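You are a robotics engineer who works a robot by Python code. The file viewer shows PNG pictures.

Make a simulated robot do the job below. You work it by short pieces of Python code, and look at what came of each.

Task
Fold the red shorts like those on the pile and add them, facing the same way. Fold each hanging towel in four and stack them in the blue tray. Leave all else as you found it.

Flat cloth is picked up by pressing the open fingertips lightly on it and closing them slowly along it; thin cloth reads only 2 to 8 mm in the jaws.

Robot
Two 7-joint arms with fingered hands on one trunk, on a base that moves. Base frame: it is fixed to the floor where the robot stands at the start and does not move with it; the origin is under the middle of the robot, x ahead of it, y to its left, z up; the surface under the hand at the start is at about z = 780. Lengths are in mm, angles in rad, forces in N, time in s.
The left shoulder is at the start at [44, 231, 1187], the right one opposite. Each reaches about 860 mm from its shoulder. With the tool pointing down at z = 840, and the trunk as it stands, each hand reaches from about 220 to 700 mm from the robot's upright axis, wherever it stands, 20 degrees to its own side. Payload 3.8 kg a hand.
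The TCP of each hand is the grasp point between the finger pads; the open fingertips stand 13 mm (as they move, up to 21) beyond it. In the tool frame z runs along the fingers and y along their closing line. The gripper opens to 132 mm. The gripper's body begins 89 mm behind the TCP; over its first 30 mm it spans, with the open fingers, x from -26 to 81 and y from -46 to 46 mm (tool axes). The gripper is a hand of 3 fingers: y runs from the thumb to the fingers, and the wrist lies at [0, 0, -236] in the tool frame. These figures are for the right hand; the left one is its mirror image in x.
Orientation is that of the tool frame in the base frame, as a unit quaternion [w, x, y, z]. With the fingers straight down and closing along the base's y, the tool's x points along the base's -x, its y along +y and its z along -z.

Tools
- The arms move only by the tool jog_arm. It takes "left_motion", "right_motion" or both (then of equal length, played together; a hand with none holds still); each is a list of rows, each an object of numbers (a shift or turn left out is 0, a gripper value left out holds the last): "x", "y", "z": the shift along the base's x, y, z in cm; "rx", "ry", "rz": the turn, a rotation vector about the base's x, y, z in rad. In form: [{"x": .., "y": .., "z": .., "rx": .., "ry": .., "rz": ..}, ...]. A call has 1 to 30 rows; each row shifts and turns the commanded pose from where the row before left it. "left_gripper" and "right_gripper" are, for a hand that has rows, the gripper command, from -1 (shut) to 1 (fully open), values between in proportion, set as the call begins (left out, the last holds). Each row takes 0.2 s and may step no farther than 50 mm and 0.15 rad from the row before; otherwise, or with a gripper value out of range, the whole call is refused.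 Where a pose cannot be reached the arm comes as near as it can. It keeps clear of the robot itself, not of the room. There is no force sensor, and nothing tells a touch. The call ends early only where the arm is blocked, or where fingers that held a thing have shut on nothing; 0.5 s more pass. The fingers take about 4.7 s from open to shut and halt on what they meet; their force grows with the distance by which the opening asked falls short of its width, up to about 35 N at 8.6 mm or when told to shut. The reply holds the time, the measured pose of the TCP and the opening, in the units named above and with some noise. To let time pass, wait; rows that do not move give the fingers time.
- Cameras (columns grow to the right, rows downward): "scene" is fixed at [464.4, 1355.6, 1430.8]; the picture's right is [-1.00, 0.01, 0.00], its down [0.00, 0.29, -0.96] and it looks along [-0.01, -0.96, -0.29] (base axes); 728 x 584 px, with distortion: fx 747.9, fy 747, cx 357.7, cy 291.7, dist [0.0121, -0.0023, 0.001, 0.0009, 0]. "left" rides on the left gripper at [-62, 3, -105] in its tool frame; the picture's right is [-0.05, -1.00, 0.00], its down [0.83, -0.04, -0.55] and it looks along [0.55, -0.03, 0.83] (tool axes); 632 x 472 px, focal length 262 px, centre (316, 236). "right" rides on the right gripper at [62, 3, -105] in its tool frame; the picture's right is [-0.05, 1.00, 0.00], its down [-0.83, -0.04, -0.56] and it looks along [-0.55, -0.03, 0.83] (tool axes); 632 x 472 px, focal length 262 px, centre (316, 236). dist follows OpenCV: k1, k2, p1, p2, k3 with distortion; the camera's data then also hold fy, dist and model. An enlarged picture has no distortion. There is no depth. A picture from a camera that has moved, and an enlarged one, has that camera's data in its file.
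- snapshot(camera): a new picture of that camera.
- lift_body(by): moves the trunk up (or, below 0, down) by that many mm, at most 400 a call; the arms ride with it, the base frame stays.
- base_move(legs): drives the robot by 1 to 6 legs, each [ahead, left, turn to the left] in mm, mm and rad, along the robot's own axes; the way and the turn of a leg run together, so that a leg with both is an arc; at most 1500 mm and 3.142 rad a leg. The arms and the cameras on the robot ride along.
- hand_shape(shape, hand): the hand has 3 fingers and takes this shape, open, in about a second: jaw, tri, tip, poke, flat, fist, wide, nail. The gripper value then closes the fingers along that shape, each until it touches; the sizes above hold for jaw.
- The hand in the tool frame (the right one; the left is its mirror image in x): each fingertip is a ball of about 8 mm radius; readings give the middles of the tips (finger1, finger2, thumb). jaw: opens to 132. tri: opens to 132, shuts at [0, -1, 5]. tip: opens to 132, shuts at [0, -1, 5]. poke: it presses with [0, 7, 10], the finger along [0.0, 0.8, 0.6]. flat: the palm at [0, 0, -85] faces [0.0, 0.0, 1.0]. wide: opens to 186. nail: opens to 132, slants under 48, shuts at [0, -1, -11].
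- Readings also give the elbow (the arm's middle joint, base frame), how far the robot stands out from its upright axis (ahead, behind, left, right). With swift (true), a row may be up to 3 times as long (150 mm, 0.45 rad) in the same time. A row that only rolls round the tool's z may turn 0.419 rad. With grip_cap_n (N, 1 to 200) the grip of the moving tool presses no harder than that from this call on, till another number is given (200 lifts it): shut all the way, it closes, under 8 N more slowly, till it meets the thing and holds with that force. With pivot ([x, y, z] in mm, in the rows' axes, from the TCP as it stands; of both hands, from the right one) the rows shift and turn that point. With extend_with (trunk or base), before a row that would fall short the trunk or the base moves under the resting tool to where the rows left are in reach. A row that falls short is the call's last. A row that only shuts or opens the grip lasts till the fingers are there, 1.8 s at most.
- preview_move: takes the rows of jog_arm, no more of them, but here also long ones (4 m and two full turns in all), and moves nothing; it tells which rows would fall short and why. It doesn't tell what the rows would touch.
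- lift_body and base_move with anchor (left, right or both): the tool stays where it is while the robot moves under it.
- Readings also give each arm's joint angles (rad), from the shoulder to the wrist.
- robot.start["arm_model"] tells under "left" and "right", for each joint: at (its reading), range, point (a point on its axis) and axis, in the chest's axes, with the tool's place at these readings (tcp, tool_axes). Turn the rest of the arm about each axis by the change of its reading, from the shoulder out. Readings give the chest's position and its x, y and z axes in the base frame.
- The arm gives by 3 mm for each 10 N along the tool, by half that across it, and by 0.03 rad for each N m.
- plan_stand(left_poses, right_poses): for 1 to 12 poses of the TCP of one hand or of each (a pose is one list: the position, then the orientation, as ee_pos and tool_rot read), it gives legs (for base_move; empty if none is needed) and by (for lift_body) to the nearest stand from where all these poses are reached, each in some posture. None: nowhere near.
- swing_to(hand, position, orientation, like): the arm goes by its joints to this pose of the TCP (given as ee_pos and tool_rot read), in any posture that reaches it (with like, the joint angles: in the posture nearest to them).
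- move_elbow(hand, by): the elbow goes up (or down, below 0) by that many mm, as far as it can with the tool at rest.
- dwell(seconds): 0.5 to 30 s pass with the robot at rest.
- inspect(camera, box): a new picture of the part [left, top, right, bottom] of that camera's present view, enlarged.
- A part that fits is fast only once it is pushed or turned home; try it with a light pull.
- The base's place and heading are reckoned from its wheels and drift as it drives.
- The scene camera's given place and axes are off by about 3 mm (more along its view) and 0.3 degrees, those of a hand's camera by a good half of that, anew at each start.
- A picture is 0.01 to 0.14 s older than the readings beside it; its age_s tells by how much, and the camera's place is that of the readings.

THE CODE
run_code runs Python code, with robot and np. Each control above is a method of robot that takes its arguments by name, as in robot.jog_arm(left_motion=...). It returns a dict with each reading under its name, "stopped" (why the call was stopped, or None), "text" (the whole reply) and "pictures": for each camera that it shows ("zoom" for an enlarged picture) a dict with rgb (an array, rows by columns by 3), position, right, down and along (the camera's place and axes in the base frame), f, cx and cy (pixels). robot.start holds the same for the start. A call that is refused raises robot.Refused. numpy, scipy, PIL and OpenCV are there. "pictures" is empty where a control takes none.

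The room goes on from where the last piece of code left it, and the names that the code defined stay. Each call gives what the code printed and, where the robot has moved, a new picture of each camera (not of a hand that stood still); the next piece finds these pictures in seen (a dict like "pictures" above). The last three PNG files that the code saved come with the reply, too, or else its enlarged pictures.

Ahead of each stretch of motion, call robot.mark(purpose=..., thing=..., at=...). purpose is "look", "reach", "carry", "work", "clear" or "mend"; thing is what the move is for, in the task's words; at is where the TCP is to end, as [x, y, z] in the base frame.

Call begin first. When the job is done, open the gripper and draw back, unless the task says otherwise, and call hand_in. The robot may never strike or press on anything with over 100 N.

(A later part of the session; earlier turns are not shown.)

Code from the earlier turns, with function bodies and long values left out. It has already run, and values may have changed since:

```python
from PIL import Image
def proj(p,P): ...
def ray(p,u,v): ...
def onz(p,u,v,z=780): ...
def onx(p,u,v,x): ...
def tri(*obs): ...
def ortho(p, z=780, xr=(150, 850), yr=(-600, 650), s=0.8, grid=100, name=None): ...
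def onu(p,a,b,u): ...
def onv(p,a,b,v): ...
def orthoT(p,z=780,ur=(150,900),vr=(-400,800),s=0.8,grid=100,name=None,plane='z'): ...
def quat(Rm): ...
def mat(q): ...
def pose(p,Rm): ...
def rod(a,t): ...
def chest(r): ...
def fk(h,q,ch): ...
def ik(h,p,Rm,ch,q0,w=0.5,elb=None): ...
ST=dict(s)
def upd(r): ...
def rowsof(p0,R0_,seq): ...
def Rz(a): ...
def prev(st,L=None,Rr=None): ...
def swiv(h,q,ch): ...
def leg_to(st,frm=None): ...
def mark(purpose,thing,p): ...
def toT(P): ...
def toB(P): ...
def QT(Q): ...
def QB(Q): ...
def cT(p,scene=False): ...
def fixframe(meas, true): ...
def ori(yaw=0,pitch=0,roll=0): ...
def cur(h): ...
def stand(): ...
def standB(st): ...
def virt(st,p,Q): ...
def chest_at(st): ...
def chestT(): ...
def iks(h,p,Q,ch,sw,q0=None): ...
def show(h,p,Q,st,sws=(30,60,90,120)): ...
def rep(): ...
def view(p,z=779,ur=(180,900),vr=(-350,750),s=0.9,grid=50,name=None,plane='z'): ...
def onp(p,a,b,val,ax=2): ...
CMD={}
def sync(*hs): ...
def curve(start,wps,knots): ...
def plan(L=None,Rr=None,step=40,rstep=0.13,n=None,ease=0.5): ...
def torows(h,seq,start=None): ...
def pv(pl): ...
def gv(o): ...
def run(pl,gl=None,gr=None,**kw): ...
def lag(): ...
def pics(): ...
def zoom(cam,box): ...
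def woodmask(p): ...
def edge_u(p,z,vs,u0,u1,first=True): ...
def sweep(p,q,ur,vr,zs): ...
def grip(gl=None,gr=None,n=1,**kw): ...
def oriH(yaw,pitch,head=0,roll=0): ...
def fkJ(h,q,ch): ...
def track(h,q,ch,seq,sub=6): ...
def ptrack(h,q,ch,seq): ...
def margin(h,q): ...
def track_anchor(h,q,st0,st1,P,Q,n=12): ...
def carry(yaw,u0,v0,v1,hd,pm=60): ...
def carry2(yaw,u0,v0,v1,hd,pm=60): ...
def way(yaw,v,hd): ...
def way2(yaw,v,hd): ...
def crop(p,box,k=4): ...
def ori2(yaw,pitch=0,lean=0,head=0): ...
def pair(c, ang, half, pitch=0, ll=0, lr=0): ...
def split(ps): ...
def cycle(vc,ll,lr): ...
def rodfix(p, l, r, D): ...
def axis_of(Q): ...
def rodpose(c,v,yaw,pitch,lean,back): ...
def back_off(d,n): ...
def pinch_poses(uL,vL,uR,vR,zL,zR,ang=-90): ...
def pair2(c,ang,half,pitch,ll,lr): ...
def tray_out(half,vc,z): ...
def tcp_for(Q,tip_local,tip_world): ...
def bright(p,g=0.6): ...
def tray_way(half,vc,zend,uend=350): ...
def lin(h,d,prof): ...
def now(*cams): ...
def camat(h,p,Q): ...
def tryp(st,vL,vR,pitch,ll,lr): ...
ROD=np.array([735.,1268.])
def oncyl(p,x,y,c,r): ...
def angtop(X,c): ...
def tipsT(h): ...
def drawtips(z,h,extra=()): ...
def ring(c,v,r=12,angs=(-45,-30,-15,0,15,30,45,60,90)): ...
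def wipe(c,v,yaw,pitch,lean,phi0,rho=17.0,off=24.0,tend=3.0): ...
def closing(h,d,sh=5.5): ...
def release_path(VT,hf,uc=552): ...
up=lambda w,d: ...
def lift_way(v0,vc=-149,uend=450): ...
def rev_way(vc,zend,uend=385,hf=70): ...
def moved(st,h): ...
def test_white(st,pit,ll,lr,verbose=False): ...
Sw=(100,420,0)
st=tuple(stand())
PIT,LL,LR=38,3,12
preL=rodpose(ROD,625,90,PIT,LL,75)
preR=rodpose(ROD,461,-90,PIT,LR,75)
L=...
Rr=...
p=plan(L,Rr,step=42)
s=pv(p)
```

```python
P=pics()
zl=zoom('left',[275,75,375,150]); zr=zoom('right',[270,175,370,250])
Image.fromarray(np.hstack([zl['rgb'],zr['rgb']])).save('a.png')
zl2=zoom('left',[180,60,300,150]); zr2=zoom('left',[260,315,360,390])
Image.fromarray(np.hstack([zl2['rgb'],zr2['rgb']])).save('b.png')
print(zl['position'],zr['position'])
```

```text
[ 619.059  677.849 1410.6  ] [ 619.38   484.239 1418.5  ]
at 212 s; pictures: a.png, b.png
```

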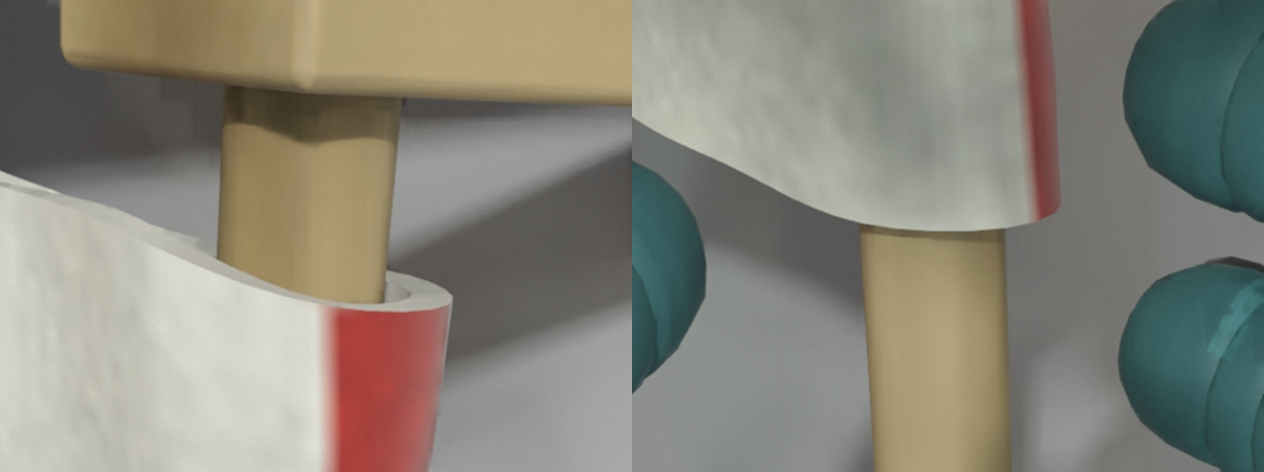

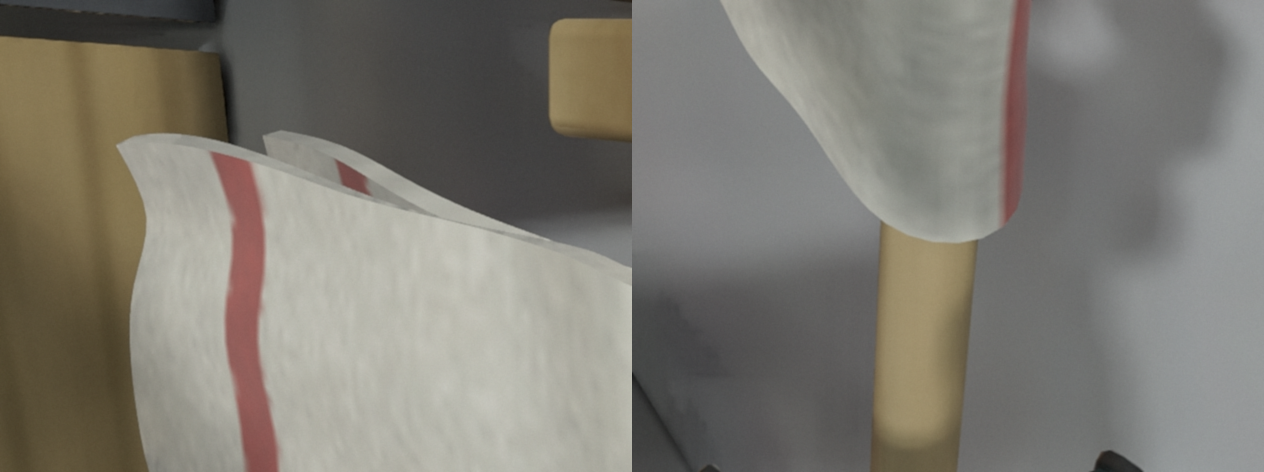

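```python
for D in(17,17.3,17.6): print(D,rodfix(zl,(220,200),(392,200),D).round(1),rodfix(zr,(864-632,280),(1007-632,280),D).round(1))
X,e=tri((zr2,945-632,242),(zr,945-632,231)); print('right edge tri',X.round(1),e)
cL=rodfix(zl,(220,200),(392,200),17.3); cR=rodfix(zr,(232,280),(375,280),17.3)
print('left edge',oncyl(zl,320,304,cL,12.5).round(1),'right edge',oncyl(zr,310,231,cR,12.5).round(1),'bracket',oncyl(zl,310,93,cL,8.6).round(1))
zl=zoom('left',[235,110,405,237]); zr=zoom('right',[235,110,405,237])
Image.fromarray(np.hstack([drawtips(zl,'left',ring(cL,623,12.5)),drawtips(zr,'right',ring(cR,460,12.5))])).save('a.png')
```

```text
17 [ 735.1 1271.1] [ 732.4 1270.1]
17.3 [ 737.2 1268.6] [ 734.4 1267.5]
17.6 [ 739.2 1266.1] [ 736.4 1264.8]
right edge tri [ 729.3  430.9 1277.6] [0.8, 0.8]
left edge [ 730.8  655.3 1279.3] right edge [ 727.6  431.2 1278. ] bracket [ 731.5  673.  1275.1]
at 212 s; pictures: a.png
```

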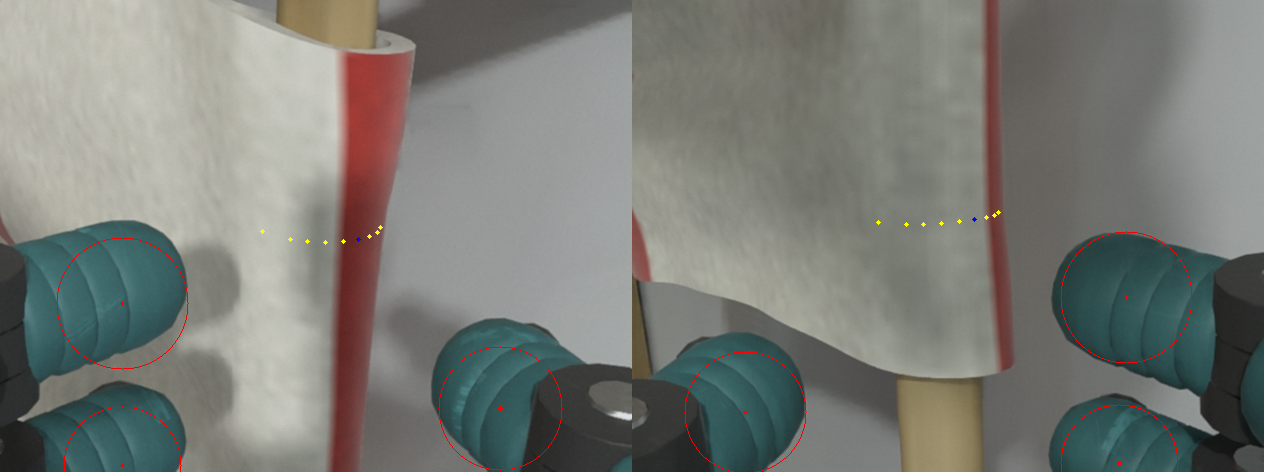

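```python
cR=cR+[0.6,-0.6]
wl,nn=wipe(cL,622,90,PIT,LL,66,rho=18.3,tend=1); wr,_=wipe(cR,464,-90,PIT,LR,48,rho=16.5)
p={'left':wl,'right':wr}; s=pv(p); print(s)
if 'every row' in s:
    mark('reach','white towel',wl[-1][0]); run(p); lag()
    zl=zoom('left',[215,110,425,267]); zr=zoom('right',[215,110,425,267])
    Image.fromarray(np.hstack([drawtips(zl,'left',ring(cL,626,12.5)),drawtips(zr,'right',ring(cR,468,12.5))])).save('a.png')
```

```text
8 rows: every row is in reach
left lag [-1.1  0.1  0. ] rot [-0.     0.004 -0.002] open 32.3 tips [[-12.5, 24.4, 4.8], [12.2, 25.4, 5.8], [-0.3, -25.2, 3.9]]
right lag [-0.9 -0.1  0.2] rot [-0.004 -0.004  0.001] open 32.0 tips [[12.4, 23.9, 5.0], [-12.2, 24.4, 5.5], [0.0, -25.2, 4.7]]
at 215 s; pictures: scene, right, left, a.png
```

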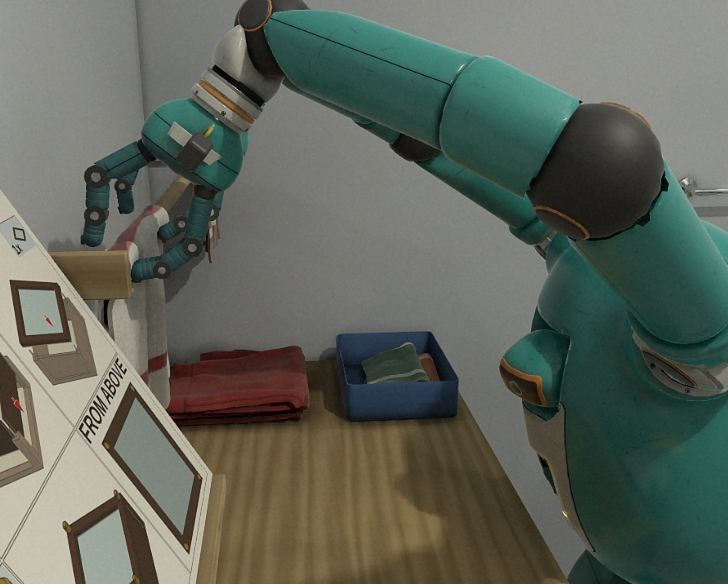

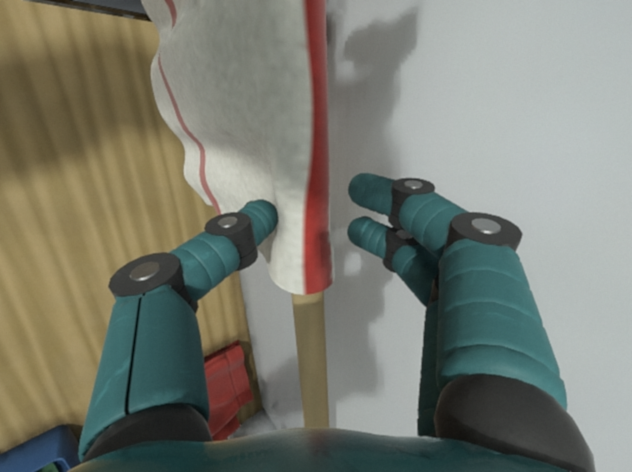

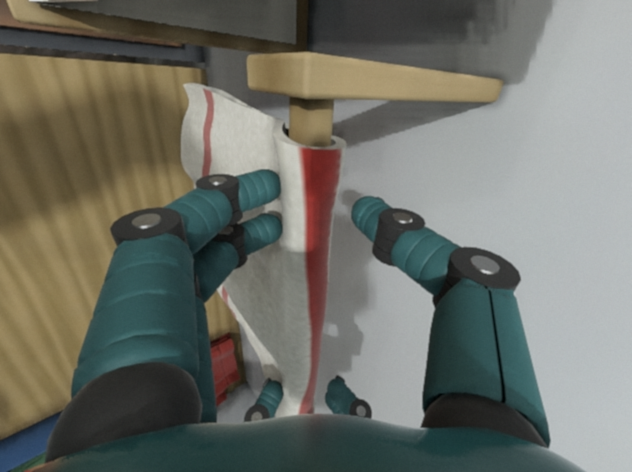

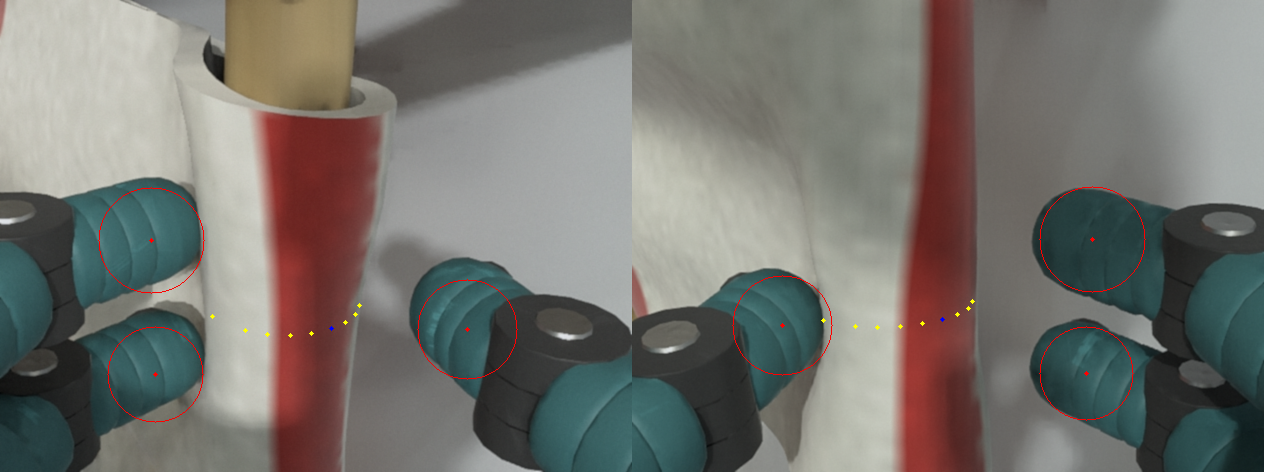

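```python
def closing2(h,d,inn,sh):
    p0,Q=CMD[h]; return [(p0+Q[:,2]*d*a-nn*inn*a+nn*sh*b,Q) for a,b in((0.6,0),(1,0),(1,0.25),(1,0.5),(1,0.75),(1,1),(1,1))]
p={'left':closing2('left',3.5,1.0,4.0),'right':closing2('right',5,1.5,5.0)}
mark('reach','white towel',p['left'][-1][0])
run(p,gl=0,gr=0,grip_cap_n=12); lag()
zl=zoom('left',[215,110,425,267]); zr=zoom('right',[215,110,425,267])
Image.fromarray(np.hstack([drawtips(zl,'left',ring(cL,626,12.5)),drawtips(zr,'right',ring(cR,468,12.5))])).save('a.png')
```

```text
left lag [0.2 0.1 1.5] rot [ 0.001 -0.001 -0.004] open 19.1 tips [[-11.9, 23.1, 4.7], [12.4, 23.5, 5.0], [0.1, -14.3, 4.2]]
right lag [ 1.8 -0.8  1.6] rot [ 0.002 -0.005 -0.004] open 17.2 tips [[11.9, 12.2, 6.9], [-11.7, 11.4, 6.7], [-0.3, -24.5, 4.1]]
at 217 s; pictures: scene, right, left, a.png
```

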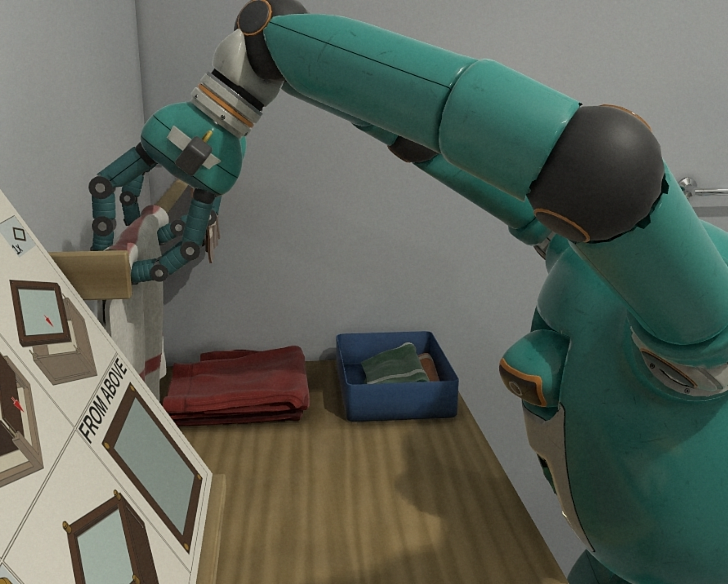

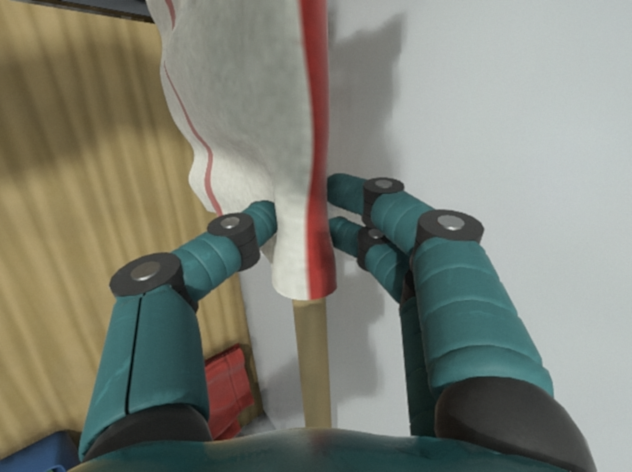

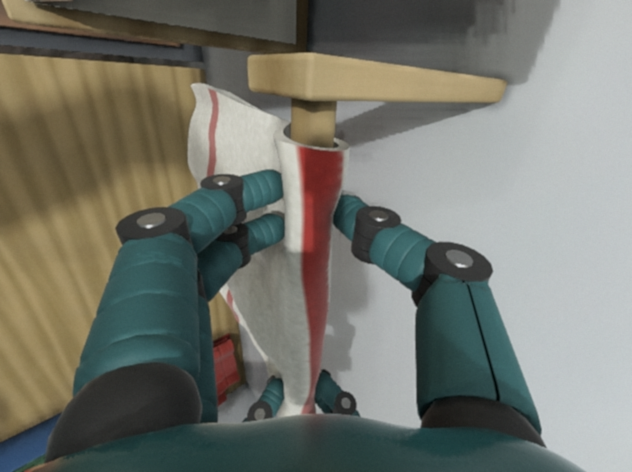

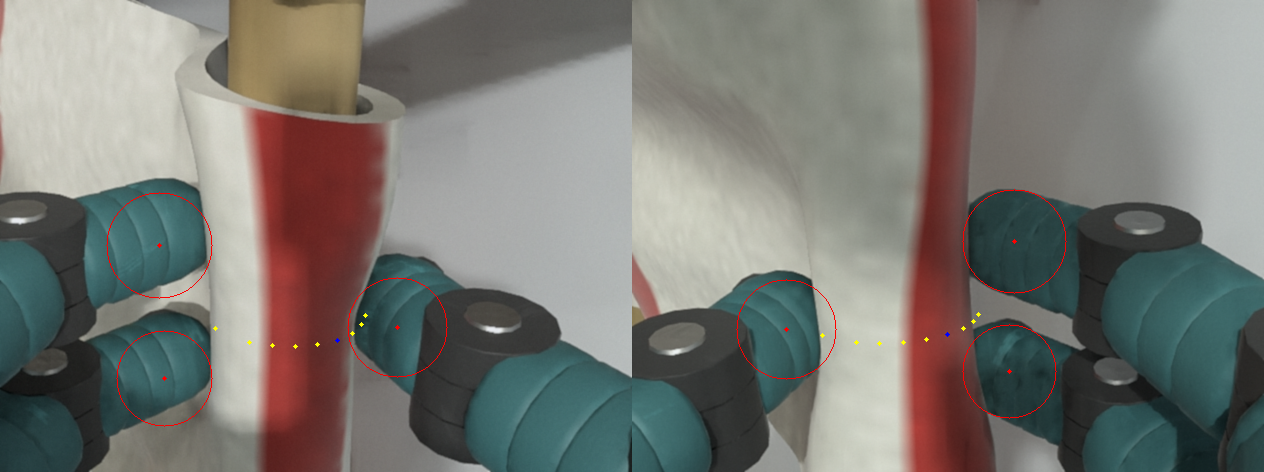

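```python
p={h:[(q-nn*1.5*min(1,(i+1)/3),Q) for i,(q,Q) in enumerate(s_)] for h,s_ in back_off(34,13).items()}
mark('work','white towel',p['left'][-1][0])
run(p); lag()
zl=zoom('left',[215,110,425,267]); zr=zoom('right',[215,110,425,267])
Image.fromarray(np.hstack([zl['rgb'],zr['rgb']])).save('a.png'); print(CMD['left'][0],CMD['right'][0])
```

```text
left lag [-0.6 -0.8  1.1] rot [ 0.002  0.    -0.004] open 9.2 tips [[-12.0, 16.2, 3.7], [11.8, 14.7, 4.4], [-0.2, -2.7, 2.3]]
right lag [ 0.4  0.1 -0.3] rot [-0.    -0.001  0.   ] open 6.6 tips [[11.9, 1.7, 4.3], [-12.0, 1.5, 4.6], [-0.6, -16.9, 3.8]]
[ 719.267  620.194 1298.332] [ 720.647  457.545 1294.172]
at 221 s; pictures: scene, right, left, a.png
```

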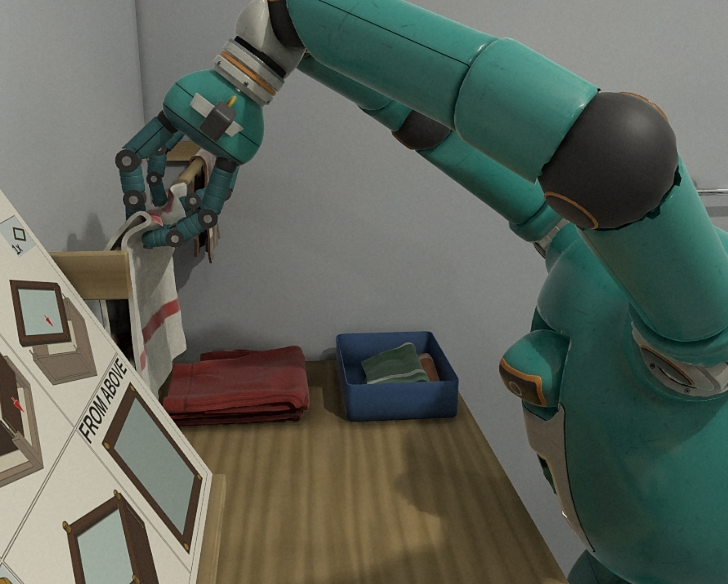

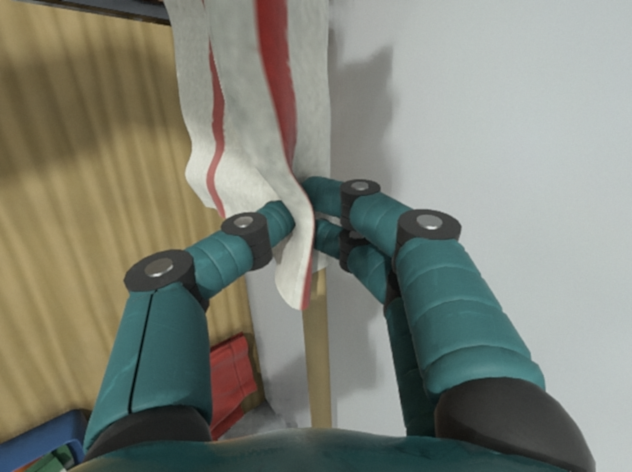

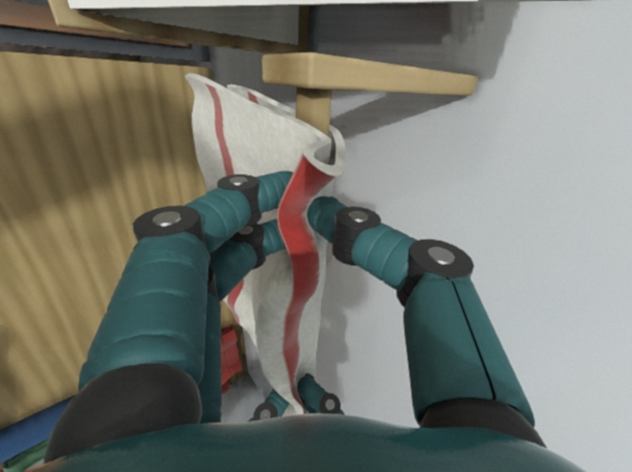

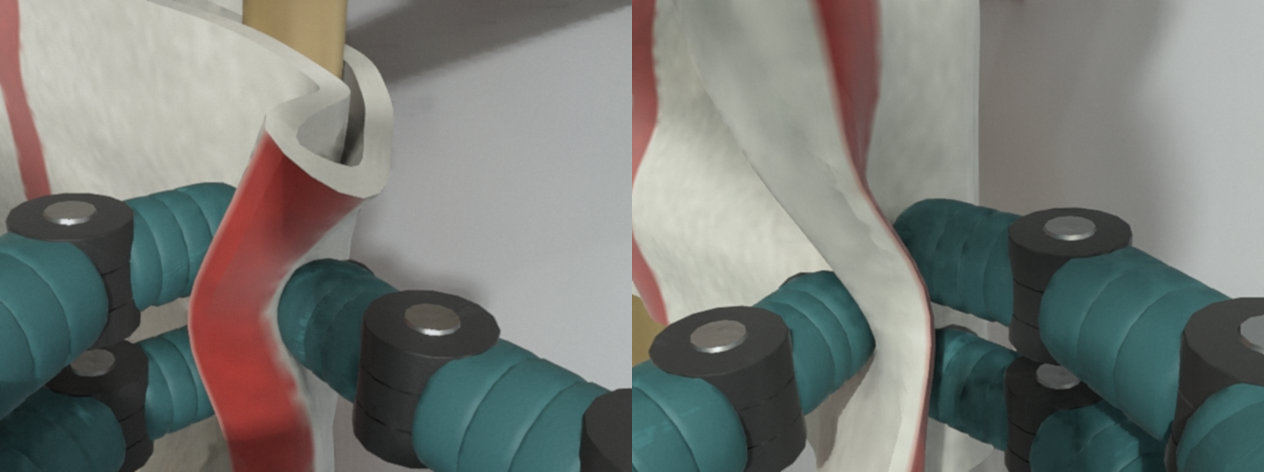

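```python
S4=(103,321,-22.1)
def as_now(st,w):
    # pose that, after driving to stand st, will be w
    s0=stand(); D=Rz(np.radians(s0[2]-st[2]))
    return np.array([s0[0],s0[1],0])+D@(w[0]-np.array([st[0],st[1],0])),D@w[1]
hf=82; VT=185
e=pair([660,VT,1012],0,84,40,-2,0); eN=(as_now(S4,e[0]),as_now(S4,e[1])); print(eN[0][0],eN[1][0])
W=[pair([655,538,1345],0,hf,39,3,11),pair([565,522,1330],0,hf,40,2,9),pair([542,492,1262],3,hf,40,1,6),pair([598,450,1122],10,83,40,-1,2),eN]
L,Rr=split(W); p=plan(L,Rr,step=34); s=pv(p); print(s)
for h in('left','right'):
    o=track(h,ST[h+'_joint angles'],chestT(),p[h]); print(h,'err',max(a['err'] for a in o),'qmax',np.max([a['q'] for a in o],0).round(2),'qmin',np.min([a['q'] for a in o],0).round(2))
if 'every row' in s:
    mark('carry','white towel',e[0][0]); r=run(p); lag()
    if not r['stopped']:
        r=upd(robot.base_move(legs=[leg_to(S4)])); sync(); rep(); lag()
        z6=zoom('scene',[150,330,330,530]); Image.fromarray(z6['rgb']).save('a.png')
```

```text
[ 651.811  496.828 1012.   ] [ 699.34   335.692 1012.   ]
17 rows: every row is in reach
left err 0.0029831608295693866 qmax [ 2.74  1.5  -1.58  2.31 -1.36  1.67  2.  ] qmin [ 2.21  1.01 -1.86  1.46 -1.99  1.3   0.77]
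right err 0.010517501234023983 qmax [ 2.67  0.85 -1.43  1.94 -1.33  1.41 -1.69] qmin [ 2.12  0.4  -1.76  0.8  -1.93  0.86 -2.31]
left lag [-0.4 -0.6  0. ] rot [-0.003  0.002 -0.008] open 8.9 tips [[-11.5, 14.5, 4.3], [11.8, 14.7, 4.4], [-0.2, -2.7, 2.3]]
right lag [-0.2 -0.3 -0.9] rot [0.003 0.003 0.002] open 5.9 tips [[13.2, 0.5, 3.9], [-11.6, 0.8, 4.9], [-0.6, -16.9, 3.8]]
t 227.7 stand [ 98.3 322.7 -22.4] stopped None chest z 1157.9
left [ 658.9  265.4 1012. ] z [ 0.64 -0.04 -0.77] y [-0.77  0.01 -0.64] open 8.9 q [ 2.15  1.02 -1.8   2.08 -2.01  1.35  1.98] E [ 534.  550. 1304.] sw 62
right [ 657.7   96.7 1011.3] z [ 0.64 -0.   -0.77] y [ 0.77 -0.01  0.64] open 5.9 q [ 2.13  0.8  -1.78  1.73 -1.92  0.83 -1.89] E [ 300.  -97. 1291.] sw 61
left lag [0. 0. 0.] rot [0. 0. 0.] open 8.9 tips [[-11.5, 14.5, 4.3], [11.8, 14.7, 4.4], [-0.2, -2.7, 2.3]]
right lag [0. 0. 0.] rot [0. 0. 0.] open 5.9 tips [[13.2, 0.5, 3.9], [-11.6, 0.8, 4.9], [-0.6, -16.9, 3.8]]
at 228 s; pictures: scene, right, left, a.png
```

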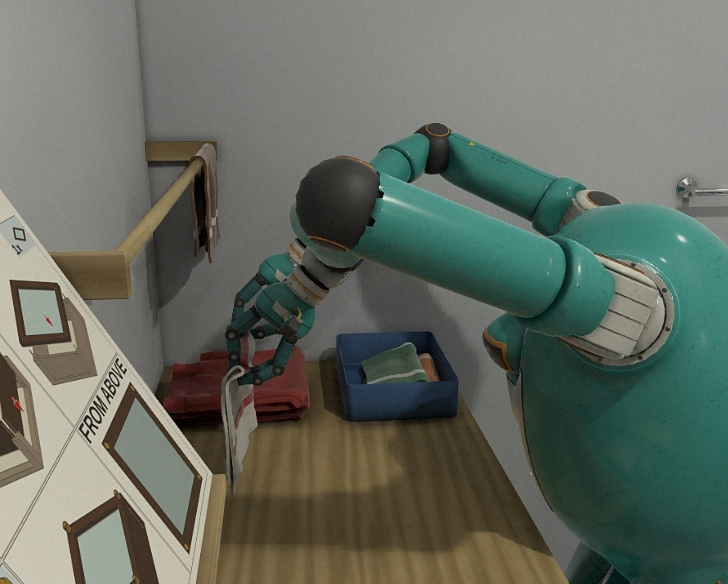

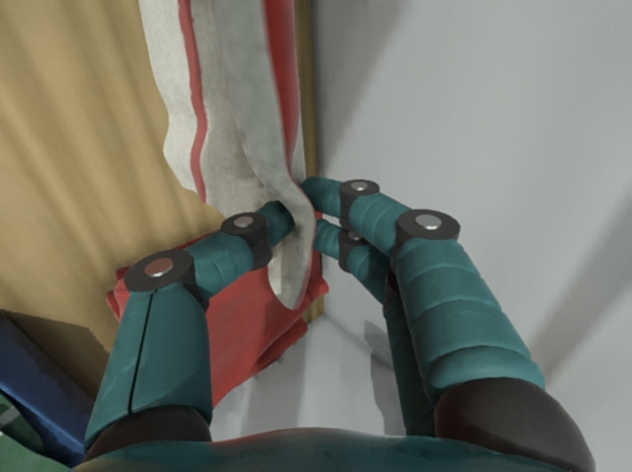

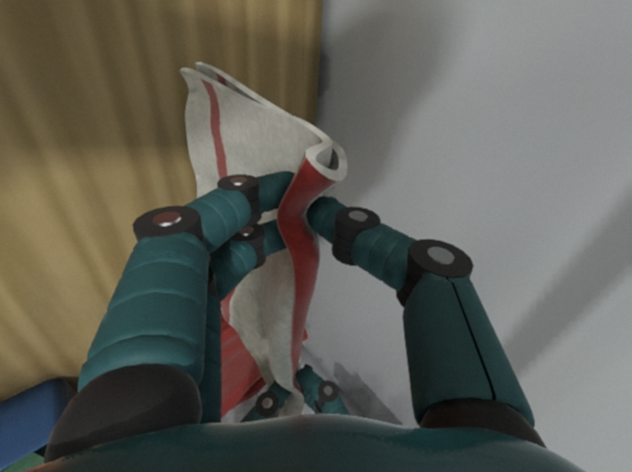

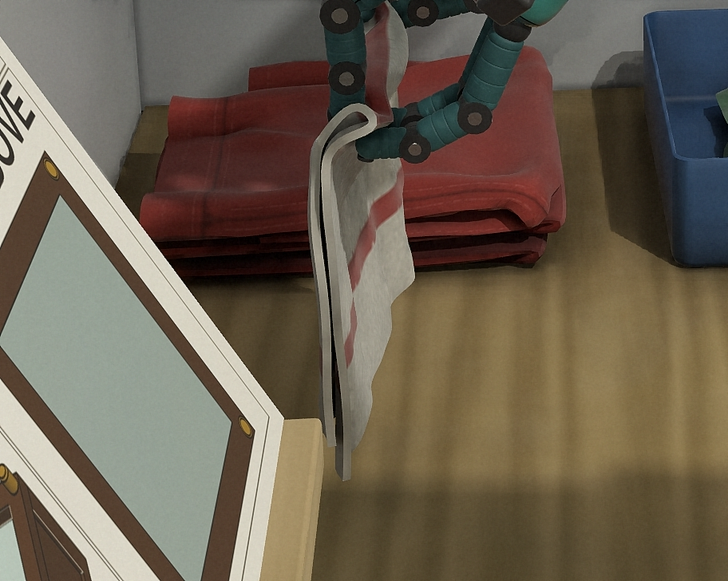

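```python
VT=183; hf=85
W2=[pair([645,VT,975],0,hf,37,-2,0),pair([552,VT,878],0,hf,32,-2,0),pair([466,VT,801],0,hf,22,-2,0)]
L,Rr=split(W2); p=plan(L,Rr,step=26); s=pv(p); print(s)
mark('work','white towel',W2[-1][0][0])
if 'every row' in s: run(p)
lag()
z6=zoom('scene',[190,400,400,570]); Image.fromarray(z6['rgb']).save('a.png')
```

```text
12 rows: every row is in reach
left lag [-0.  -0.7  0. ] rot [ 0.002 -0.001 -0.001] open 8.2 tips [[-11.3, 16.1, 3.3], [11.8, 14.7, 4.4], [-0.1, -2.1, 0.6]]
right lag [ 0.  -0.6 -0.1] rot [ 0.002  0.001 -0.002] open 5.9 tips [[13.2, 0.5, 3.9], [-11.6, 0.8, 4.9], [-0.3, -18.3, 3.6]]
at 232 s; pictures: scene, right, left, a.png
```

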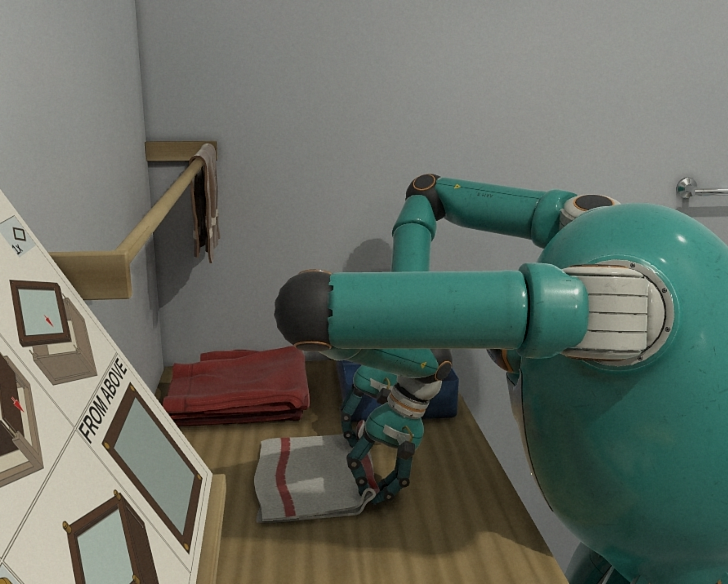

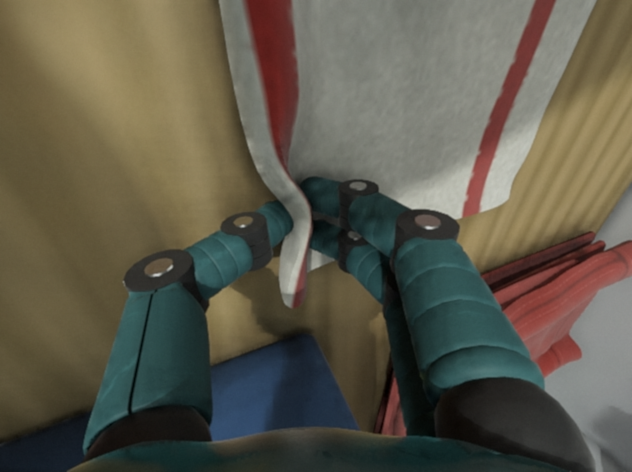

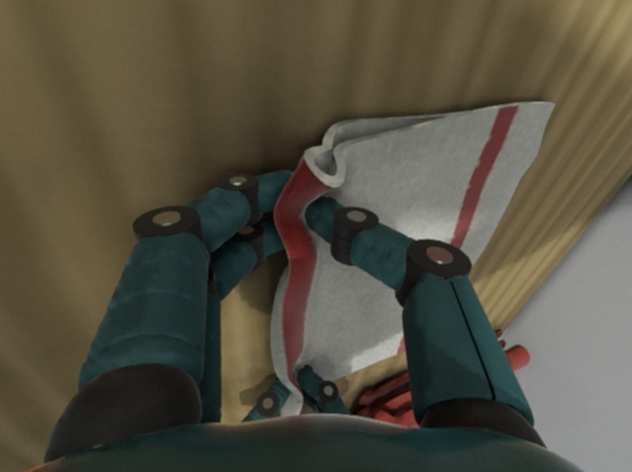

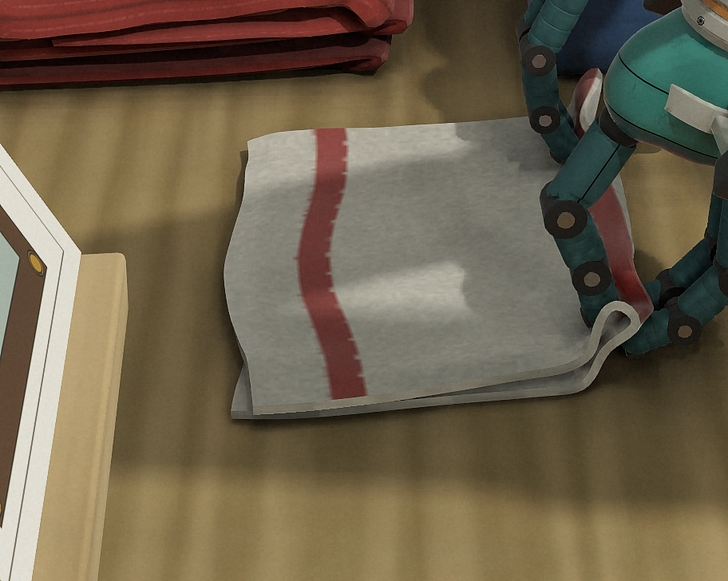

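```python
p=release_path(VT,hf,uc=548); s=pv(p); print(s)
mark('clear','white towel',p['left'][-1][0])
if 'every row' in s: run(p,gl=56,gr=56,grip_cap_n=30)
rep(); P=now('left','right','scene')
ims=[view(P[c],z=787,ur=(400,720),vr=(20,350),s=1.3) for c in('left','right','scene')]
Image.fromarray(np.hstack(ims)).save('b.png')
z6=zoom('scene',[220,410,420,570]); Image.fromarray(z6['rgb']).save('a.png')
```

```text
19 rows: every row is in reach
t 236.1 stand [ 98.3 322.5 -22.4] stopped None chest z 1158.6
left [618.2 181.7 867.5] z [-0.04  0.   -1.  ] y [-0.  1.  0.] open 56.8 q [ 1.82  0.67 -1.65  1.36 -1.36  1.25 -0.16] E [ 555.  458. 1193.] sw 70
right [477.8 183.  867.3] z [ 0.03  0.   -1.  ] y [-0. -1. -0.] open 56.4 q [ 1.99  0.58 -1.77  1.82 -1.48  1.08 -0.36] E [ 344.  -54. 1236.] sw 63
at 236 s; pictures: scene, right, left, b.png, a.png
```

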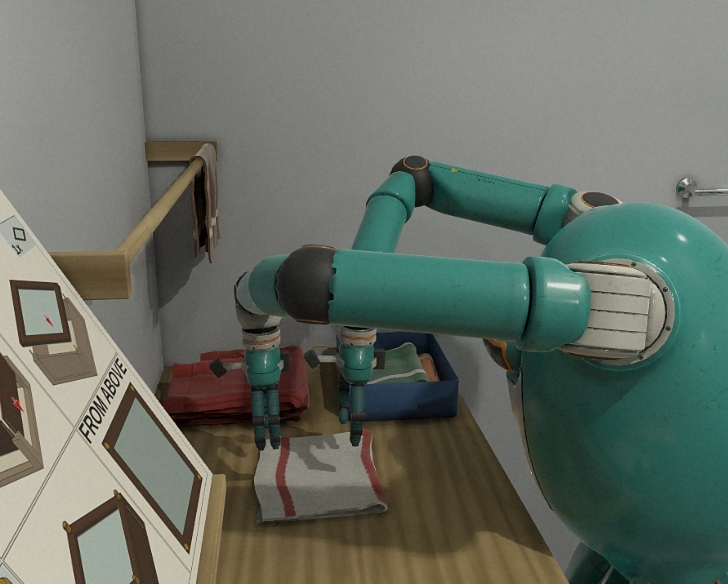

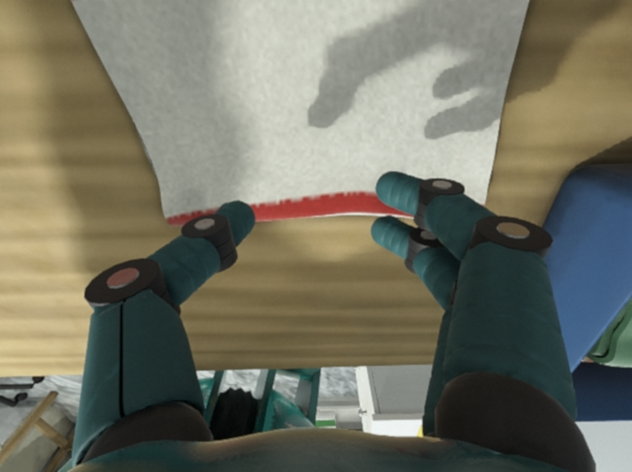

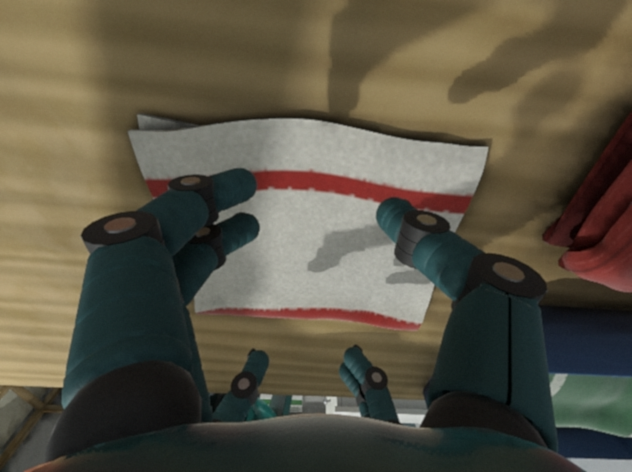

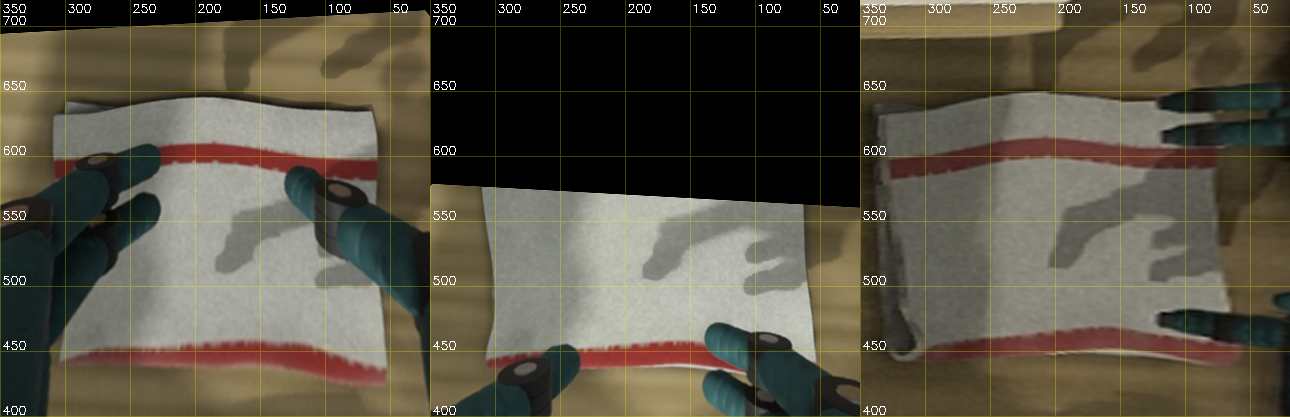

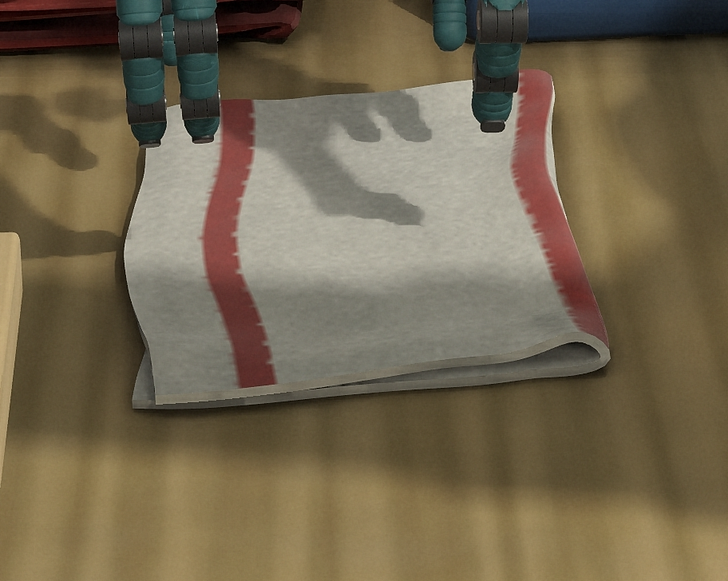

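```python
a,b=pinch_poses(608,189,468,185,793.5,792.3)
p=plan([up(a,22),a],[up(b,22),b],step=16); s=pv(p); print(s)
mark('reach','white towel',a[0])
if 'every row' in s: run(p)
lag()
dz=[cur(h)[0][2]-CMD[h][0][2] for h in('left','right')]
if all(1.5<d<5.5 for d in dz):
    mark('work','white towel',CMD['left'][0]); grip(0,0,n=2); lag()
z6=zoom('scene',[220,410,420,570]); Image.fromarray(z6['rgb']).save('a.png')
```

```text
6 rows: every row is in reach
left lag [ 0.1 -1.4  2.9] rot [-0.003 -0.001 -0.002] open 56.8 tips [[-12.0, 36.8, 4.7], [12.0, 36.9, 4.8], [-0.2, -37.2, 3.3]]
right lag [0.6 0.3 4. ] rot [ 0.003 -0.003 -0.002] open 56.4 tips [[11.5, 36.2, 4.8], [-12.2, 36.1, 5.6], [0.1, -36.4, 3.3]]
[] None
left lag [-0.2 -1.2  2.6] rot [-0.003 -0.001 -0.004] open 9.2 tips [[-11.7, 12.1, 4.3], [11.2, 11.4, 4.0], [0.9, -9.2, 1.3]]
right lag [1.4 0.4 3. ] rot [ 0.004 -0.007 -0.002] open 12.2 tips [[12.5, 6.1, 4.1], [-12.2, 8.5, 1.9], [-0.4, -11.6, 1.5]]
at 241 s; pictures: scene, right, left, a.png
```

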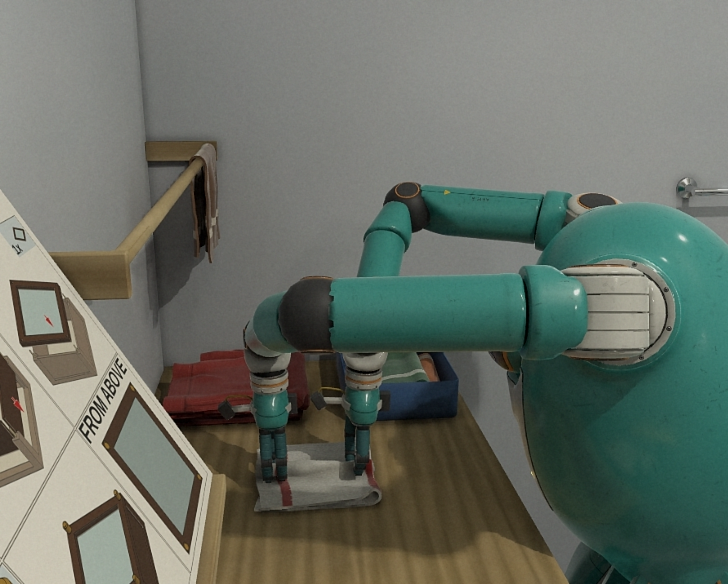

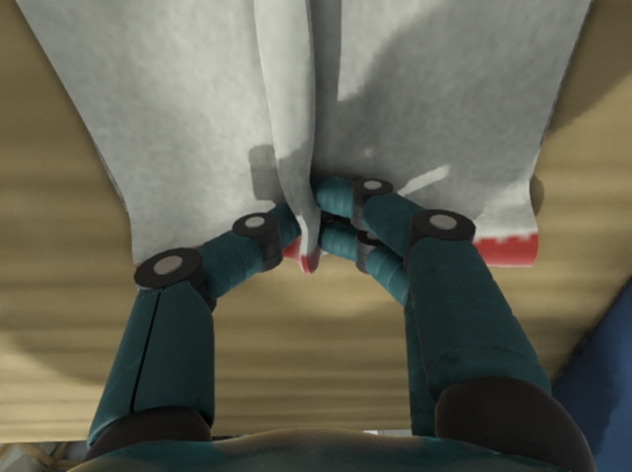

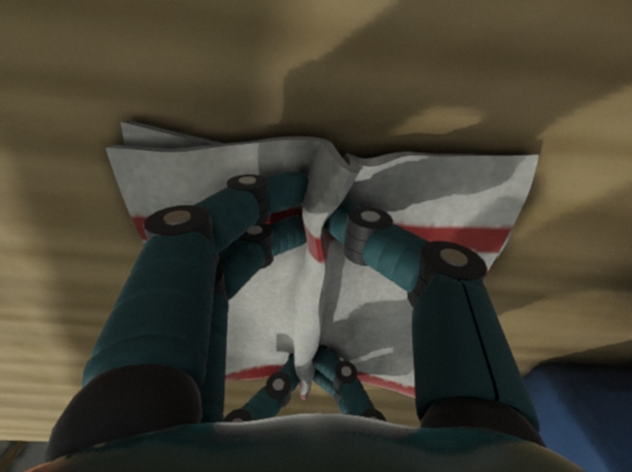

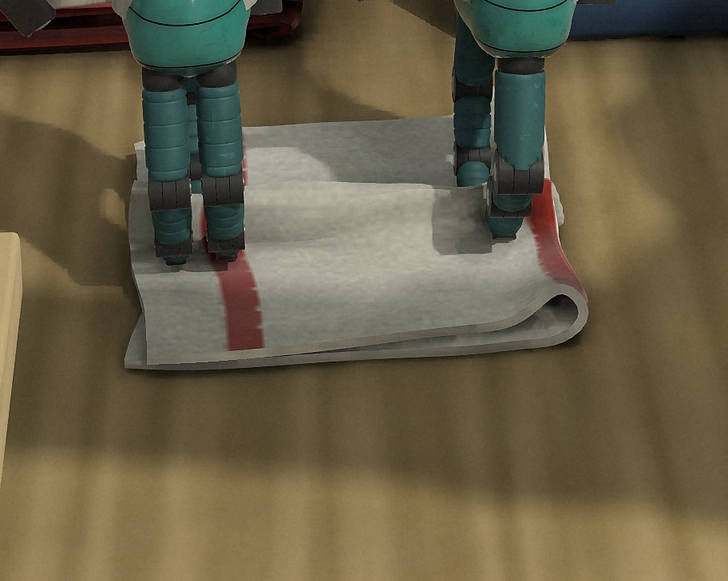

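```python
z2=zoom('left',[250,115,400,228]); Image.fromarray(bright(z2)).save('a.png')
vc=-153; v0=187
W=[pair([537,v0,830],-90,70,0,-2,2),pair([530,v0-4,895],-87,70,0,-3,1)]
W2=[pair([490,v0-55,970],-64,70,2,-7,-3),pair([410,-5,1005],-30,70,2,-14,-9),pair([310,vc+35,1005],-6,70,-2,-19,-14),pair([250,vc,992],0,70,-6,-20,-15)]
L,Rr=split(W+W2); p=plan(L,Rr,step=30); s=pv(p); print(s)
for h in('left','right'):
    o=track(h,ST[h+'_joint angles'],chestT(),p[h]); print(h,'err',max(a['err'] for a in o),'qmax',np.max([a['q'] for a in o],0).round(2),'qmin',np.min([a['q'] for a in o],0).round(2),min(a['vmin'] for a in o))
L,Rr=split(W); p1=plan(L,Rr,step=26)
mark('work','white towel',W[-1][0][0])
run(p1); lag()
z6=zoom('scene',[220,370,420,560]); Image.fromarray(z6['rgb']).save('b.png')
```

```text
22 rows: every row is in reach
left err 0.0017067809242889244 qmax [ 2.36  0.77 -1.56  1.62 -1.16  1.31  2.16] qmin [ 1.74  0.01 -1.69  1.33 -1.43  0.9  -0.13] 259.9283367771589
right err 0.0020237134446913934 qmax [ 2.1   1.89 -1.66  2.21 -1.28  1.56 -0.29] qmin [ 1.9   0.51 -1.83  1.79 -1.6   1.02 -2.86] -219.8886546897466
left lag [-0.4  0.2 -0.4] rot [-0. -0. -0.] open 9.2 tips [[-11.7, 12.1, 4.3], [11.9, 10.6, 4.1], [0.9, -9.2, 1.3]]
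right lag [ 0.4 -0.1  0.1] rot [ 0.001 -0.003 -0.008] open 10.6 tips [[12.5, 6.1, 4.1], [-12.2, 8.5, 1.9], [0.6, -10.8, 0.9]]
at 244 s; pictures: scene, right, left, a.png, b.png
```

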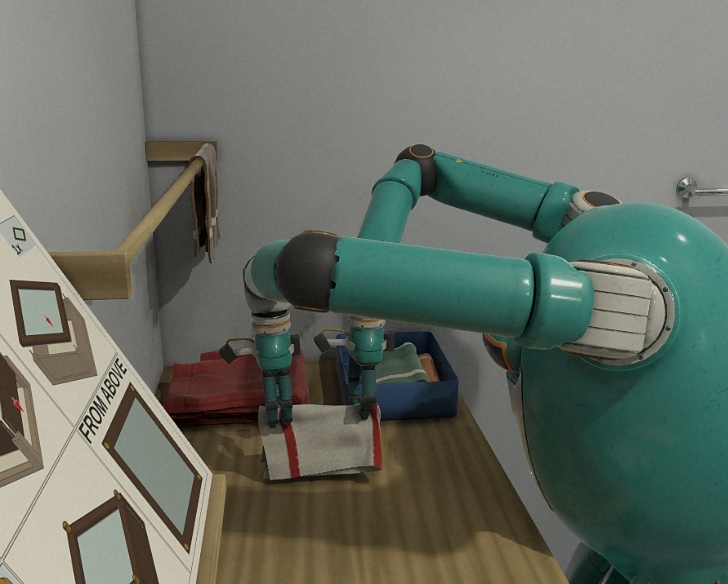

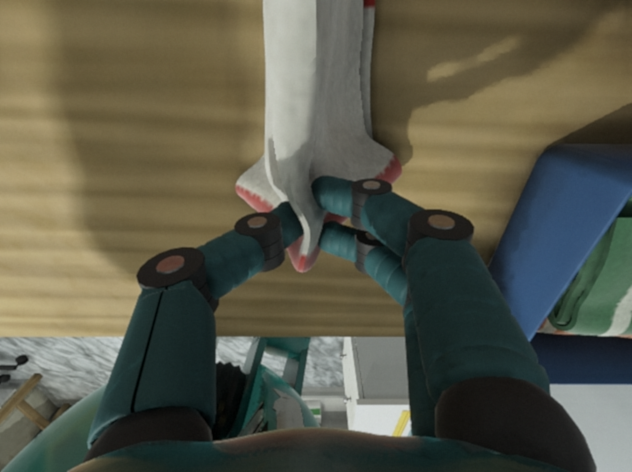

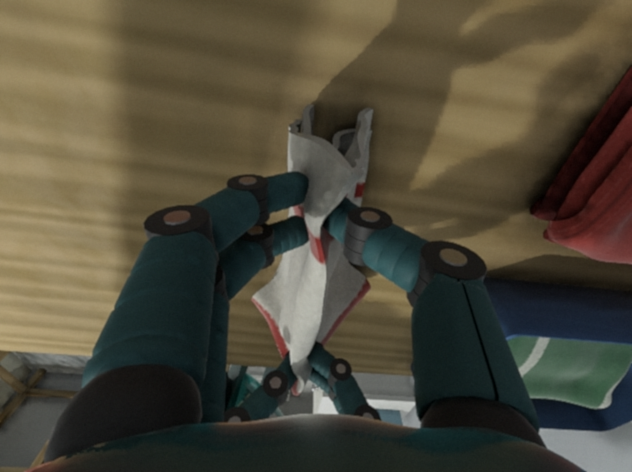

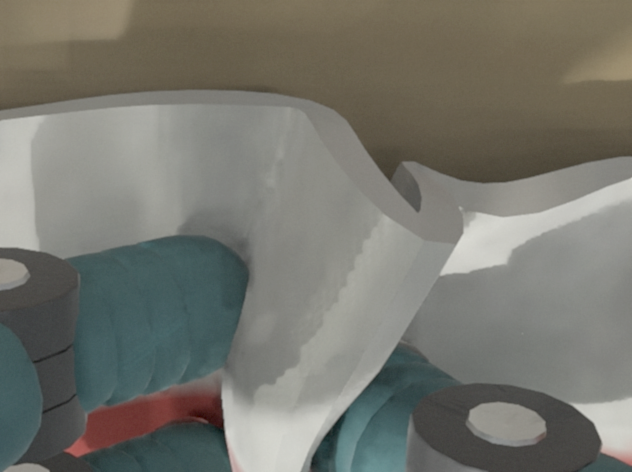

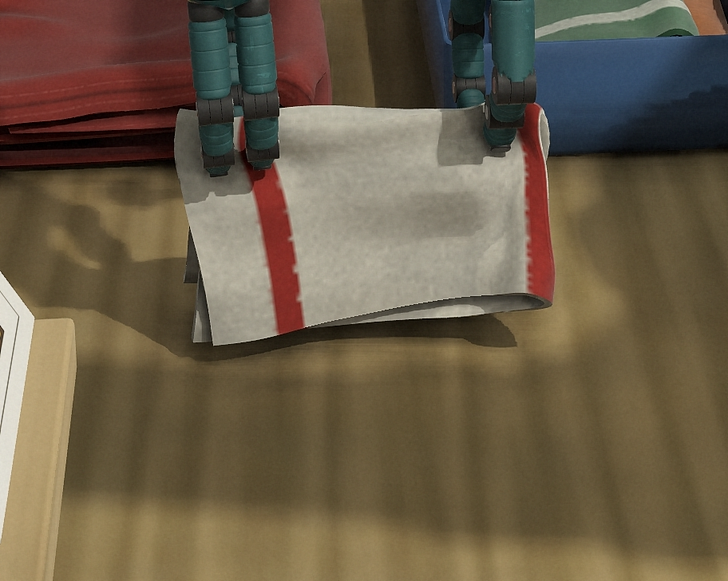

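```python
L,Rr=split(W2); p=plan(L,Rr,step=32); s=pv(p); print(s)
mark('carry','white towel',W2[-1][0][0])
if 'every row' in s: run(p)
lag(); rep(); P=now('left','right','scene')
z3=zoom('scene',[370,255,520,400]); Image.fromarray(z3['rgb']).save('c.png')
a=view(P['left'],z=850,ur=(150,520),vr=(-330,30),s=1.6); b=view(P['right'],z=850,ur=(150,520),vr=(-330,30),s=1.6)
Image.fromarray(np.hstack([a,b])).save('b.png')
```

```text
17 rows: every row is in reach
left lag [ 0.1 -1.8 -0.3] rot [-0.004 -0.004  0.   ] open 8.6 tips [[-12.1, 11.3, 3.9], [12.6, 10.9, 3.5], [0.2, -8.3, 2.5]]
right lag [-2.2  0.4  0.1] rot [ 0.003  0.002 -0.006] open 8.6 tips [[12.5, 6.1, 4.1], [-12.2, 6.3, 1.9], [0.2, -9.0, 0.9]]
t 248.2 stand [ 98.3 322.6 -22.4] stopped None chest z 1157.7
left [250.1 -84.8 991.7] z [-0.09 -0.35 -0.93] y [-0.99  0.    0.1 ] open 8.6 q [ 2.39  0.   -1.59  1.33 -1.14  0.88  2.15] E [ 390.  259. 1296.] sw 54
right [ 247.8 -222.6  992.1] z [-0.1  -0.26 -0.96] y [ 0.99 -0.01 -0.11] open 8.6 q [ 1.94  1.9  -1.69  2.22 -1.56  1.57 -2.86] E [ -18. -214. 1265.] sw 76
at 249 s; pictures: scene, right, left, c.png, b.png
```

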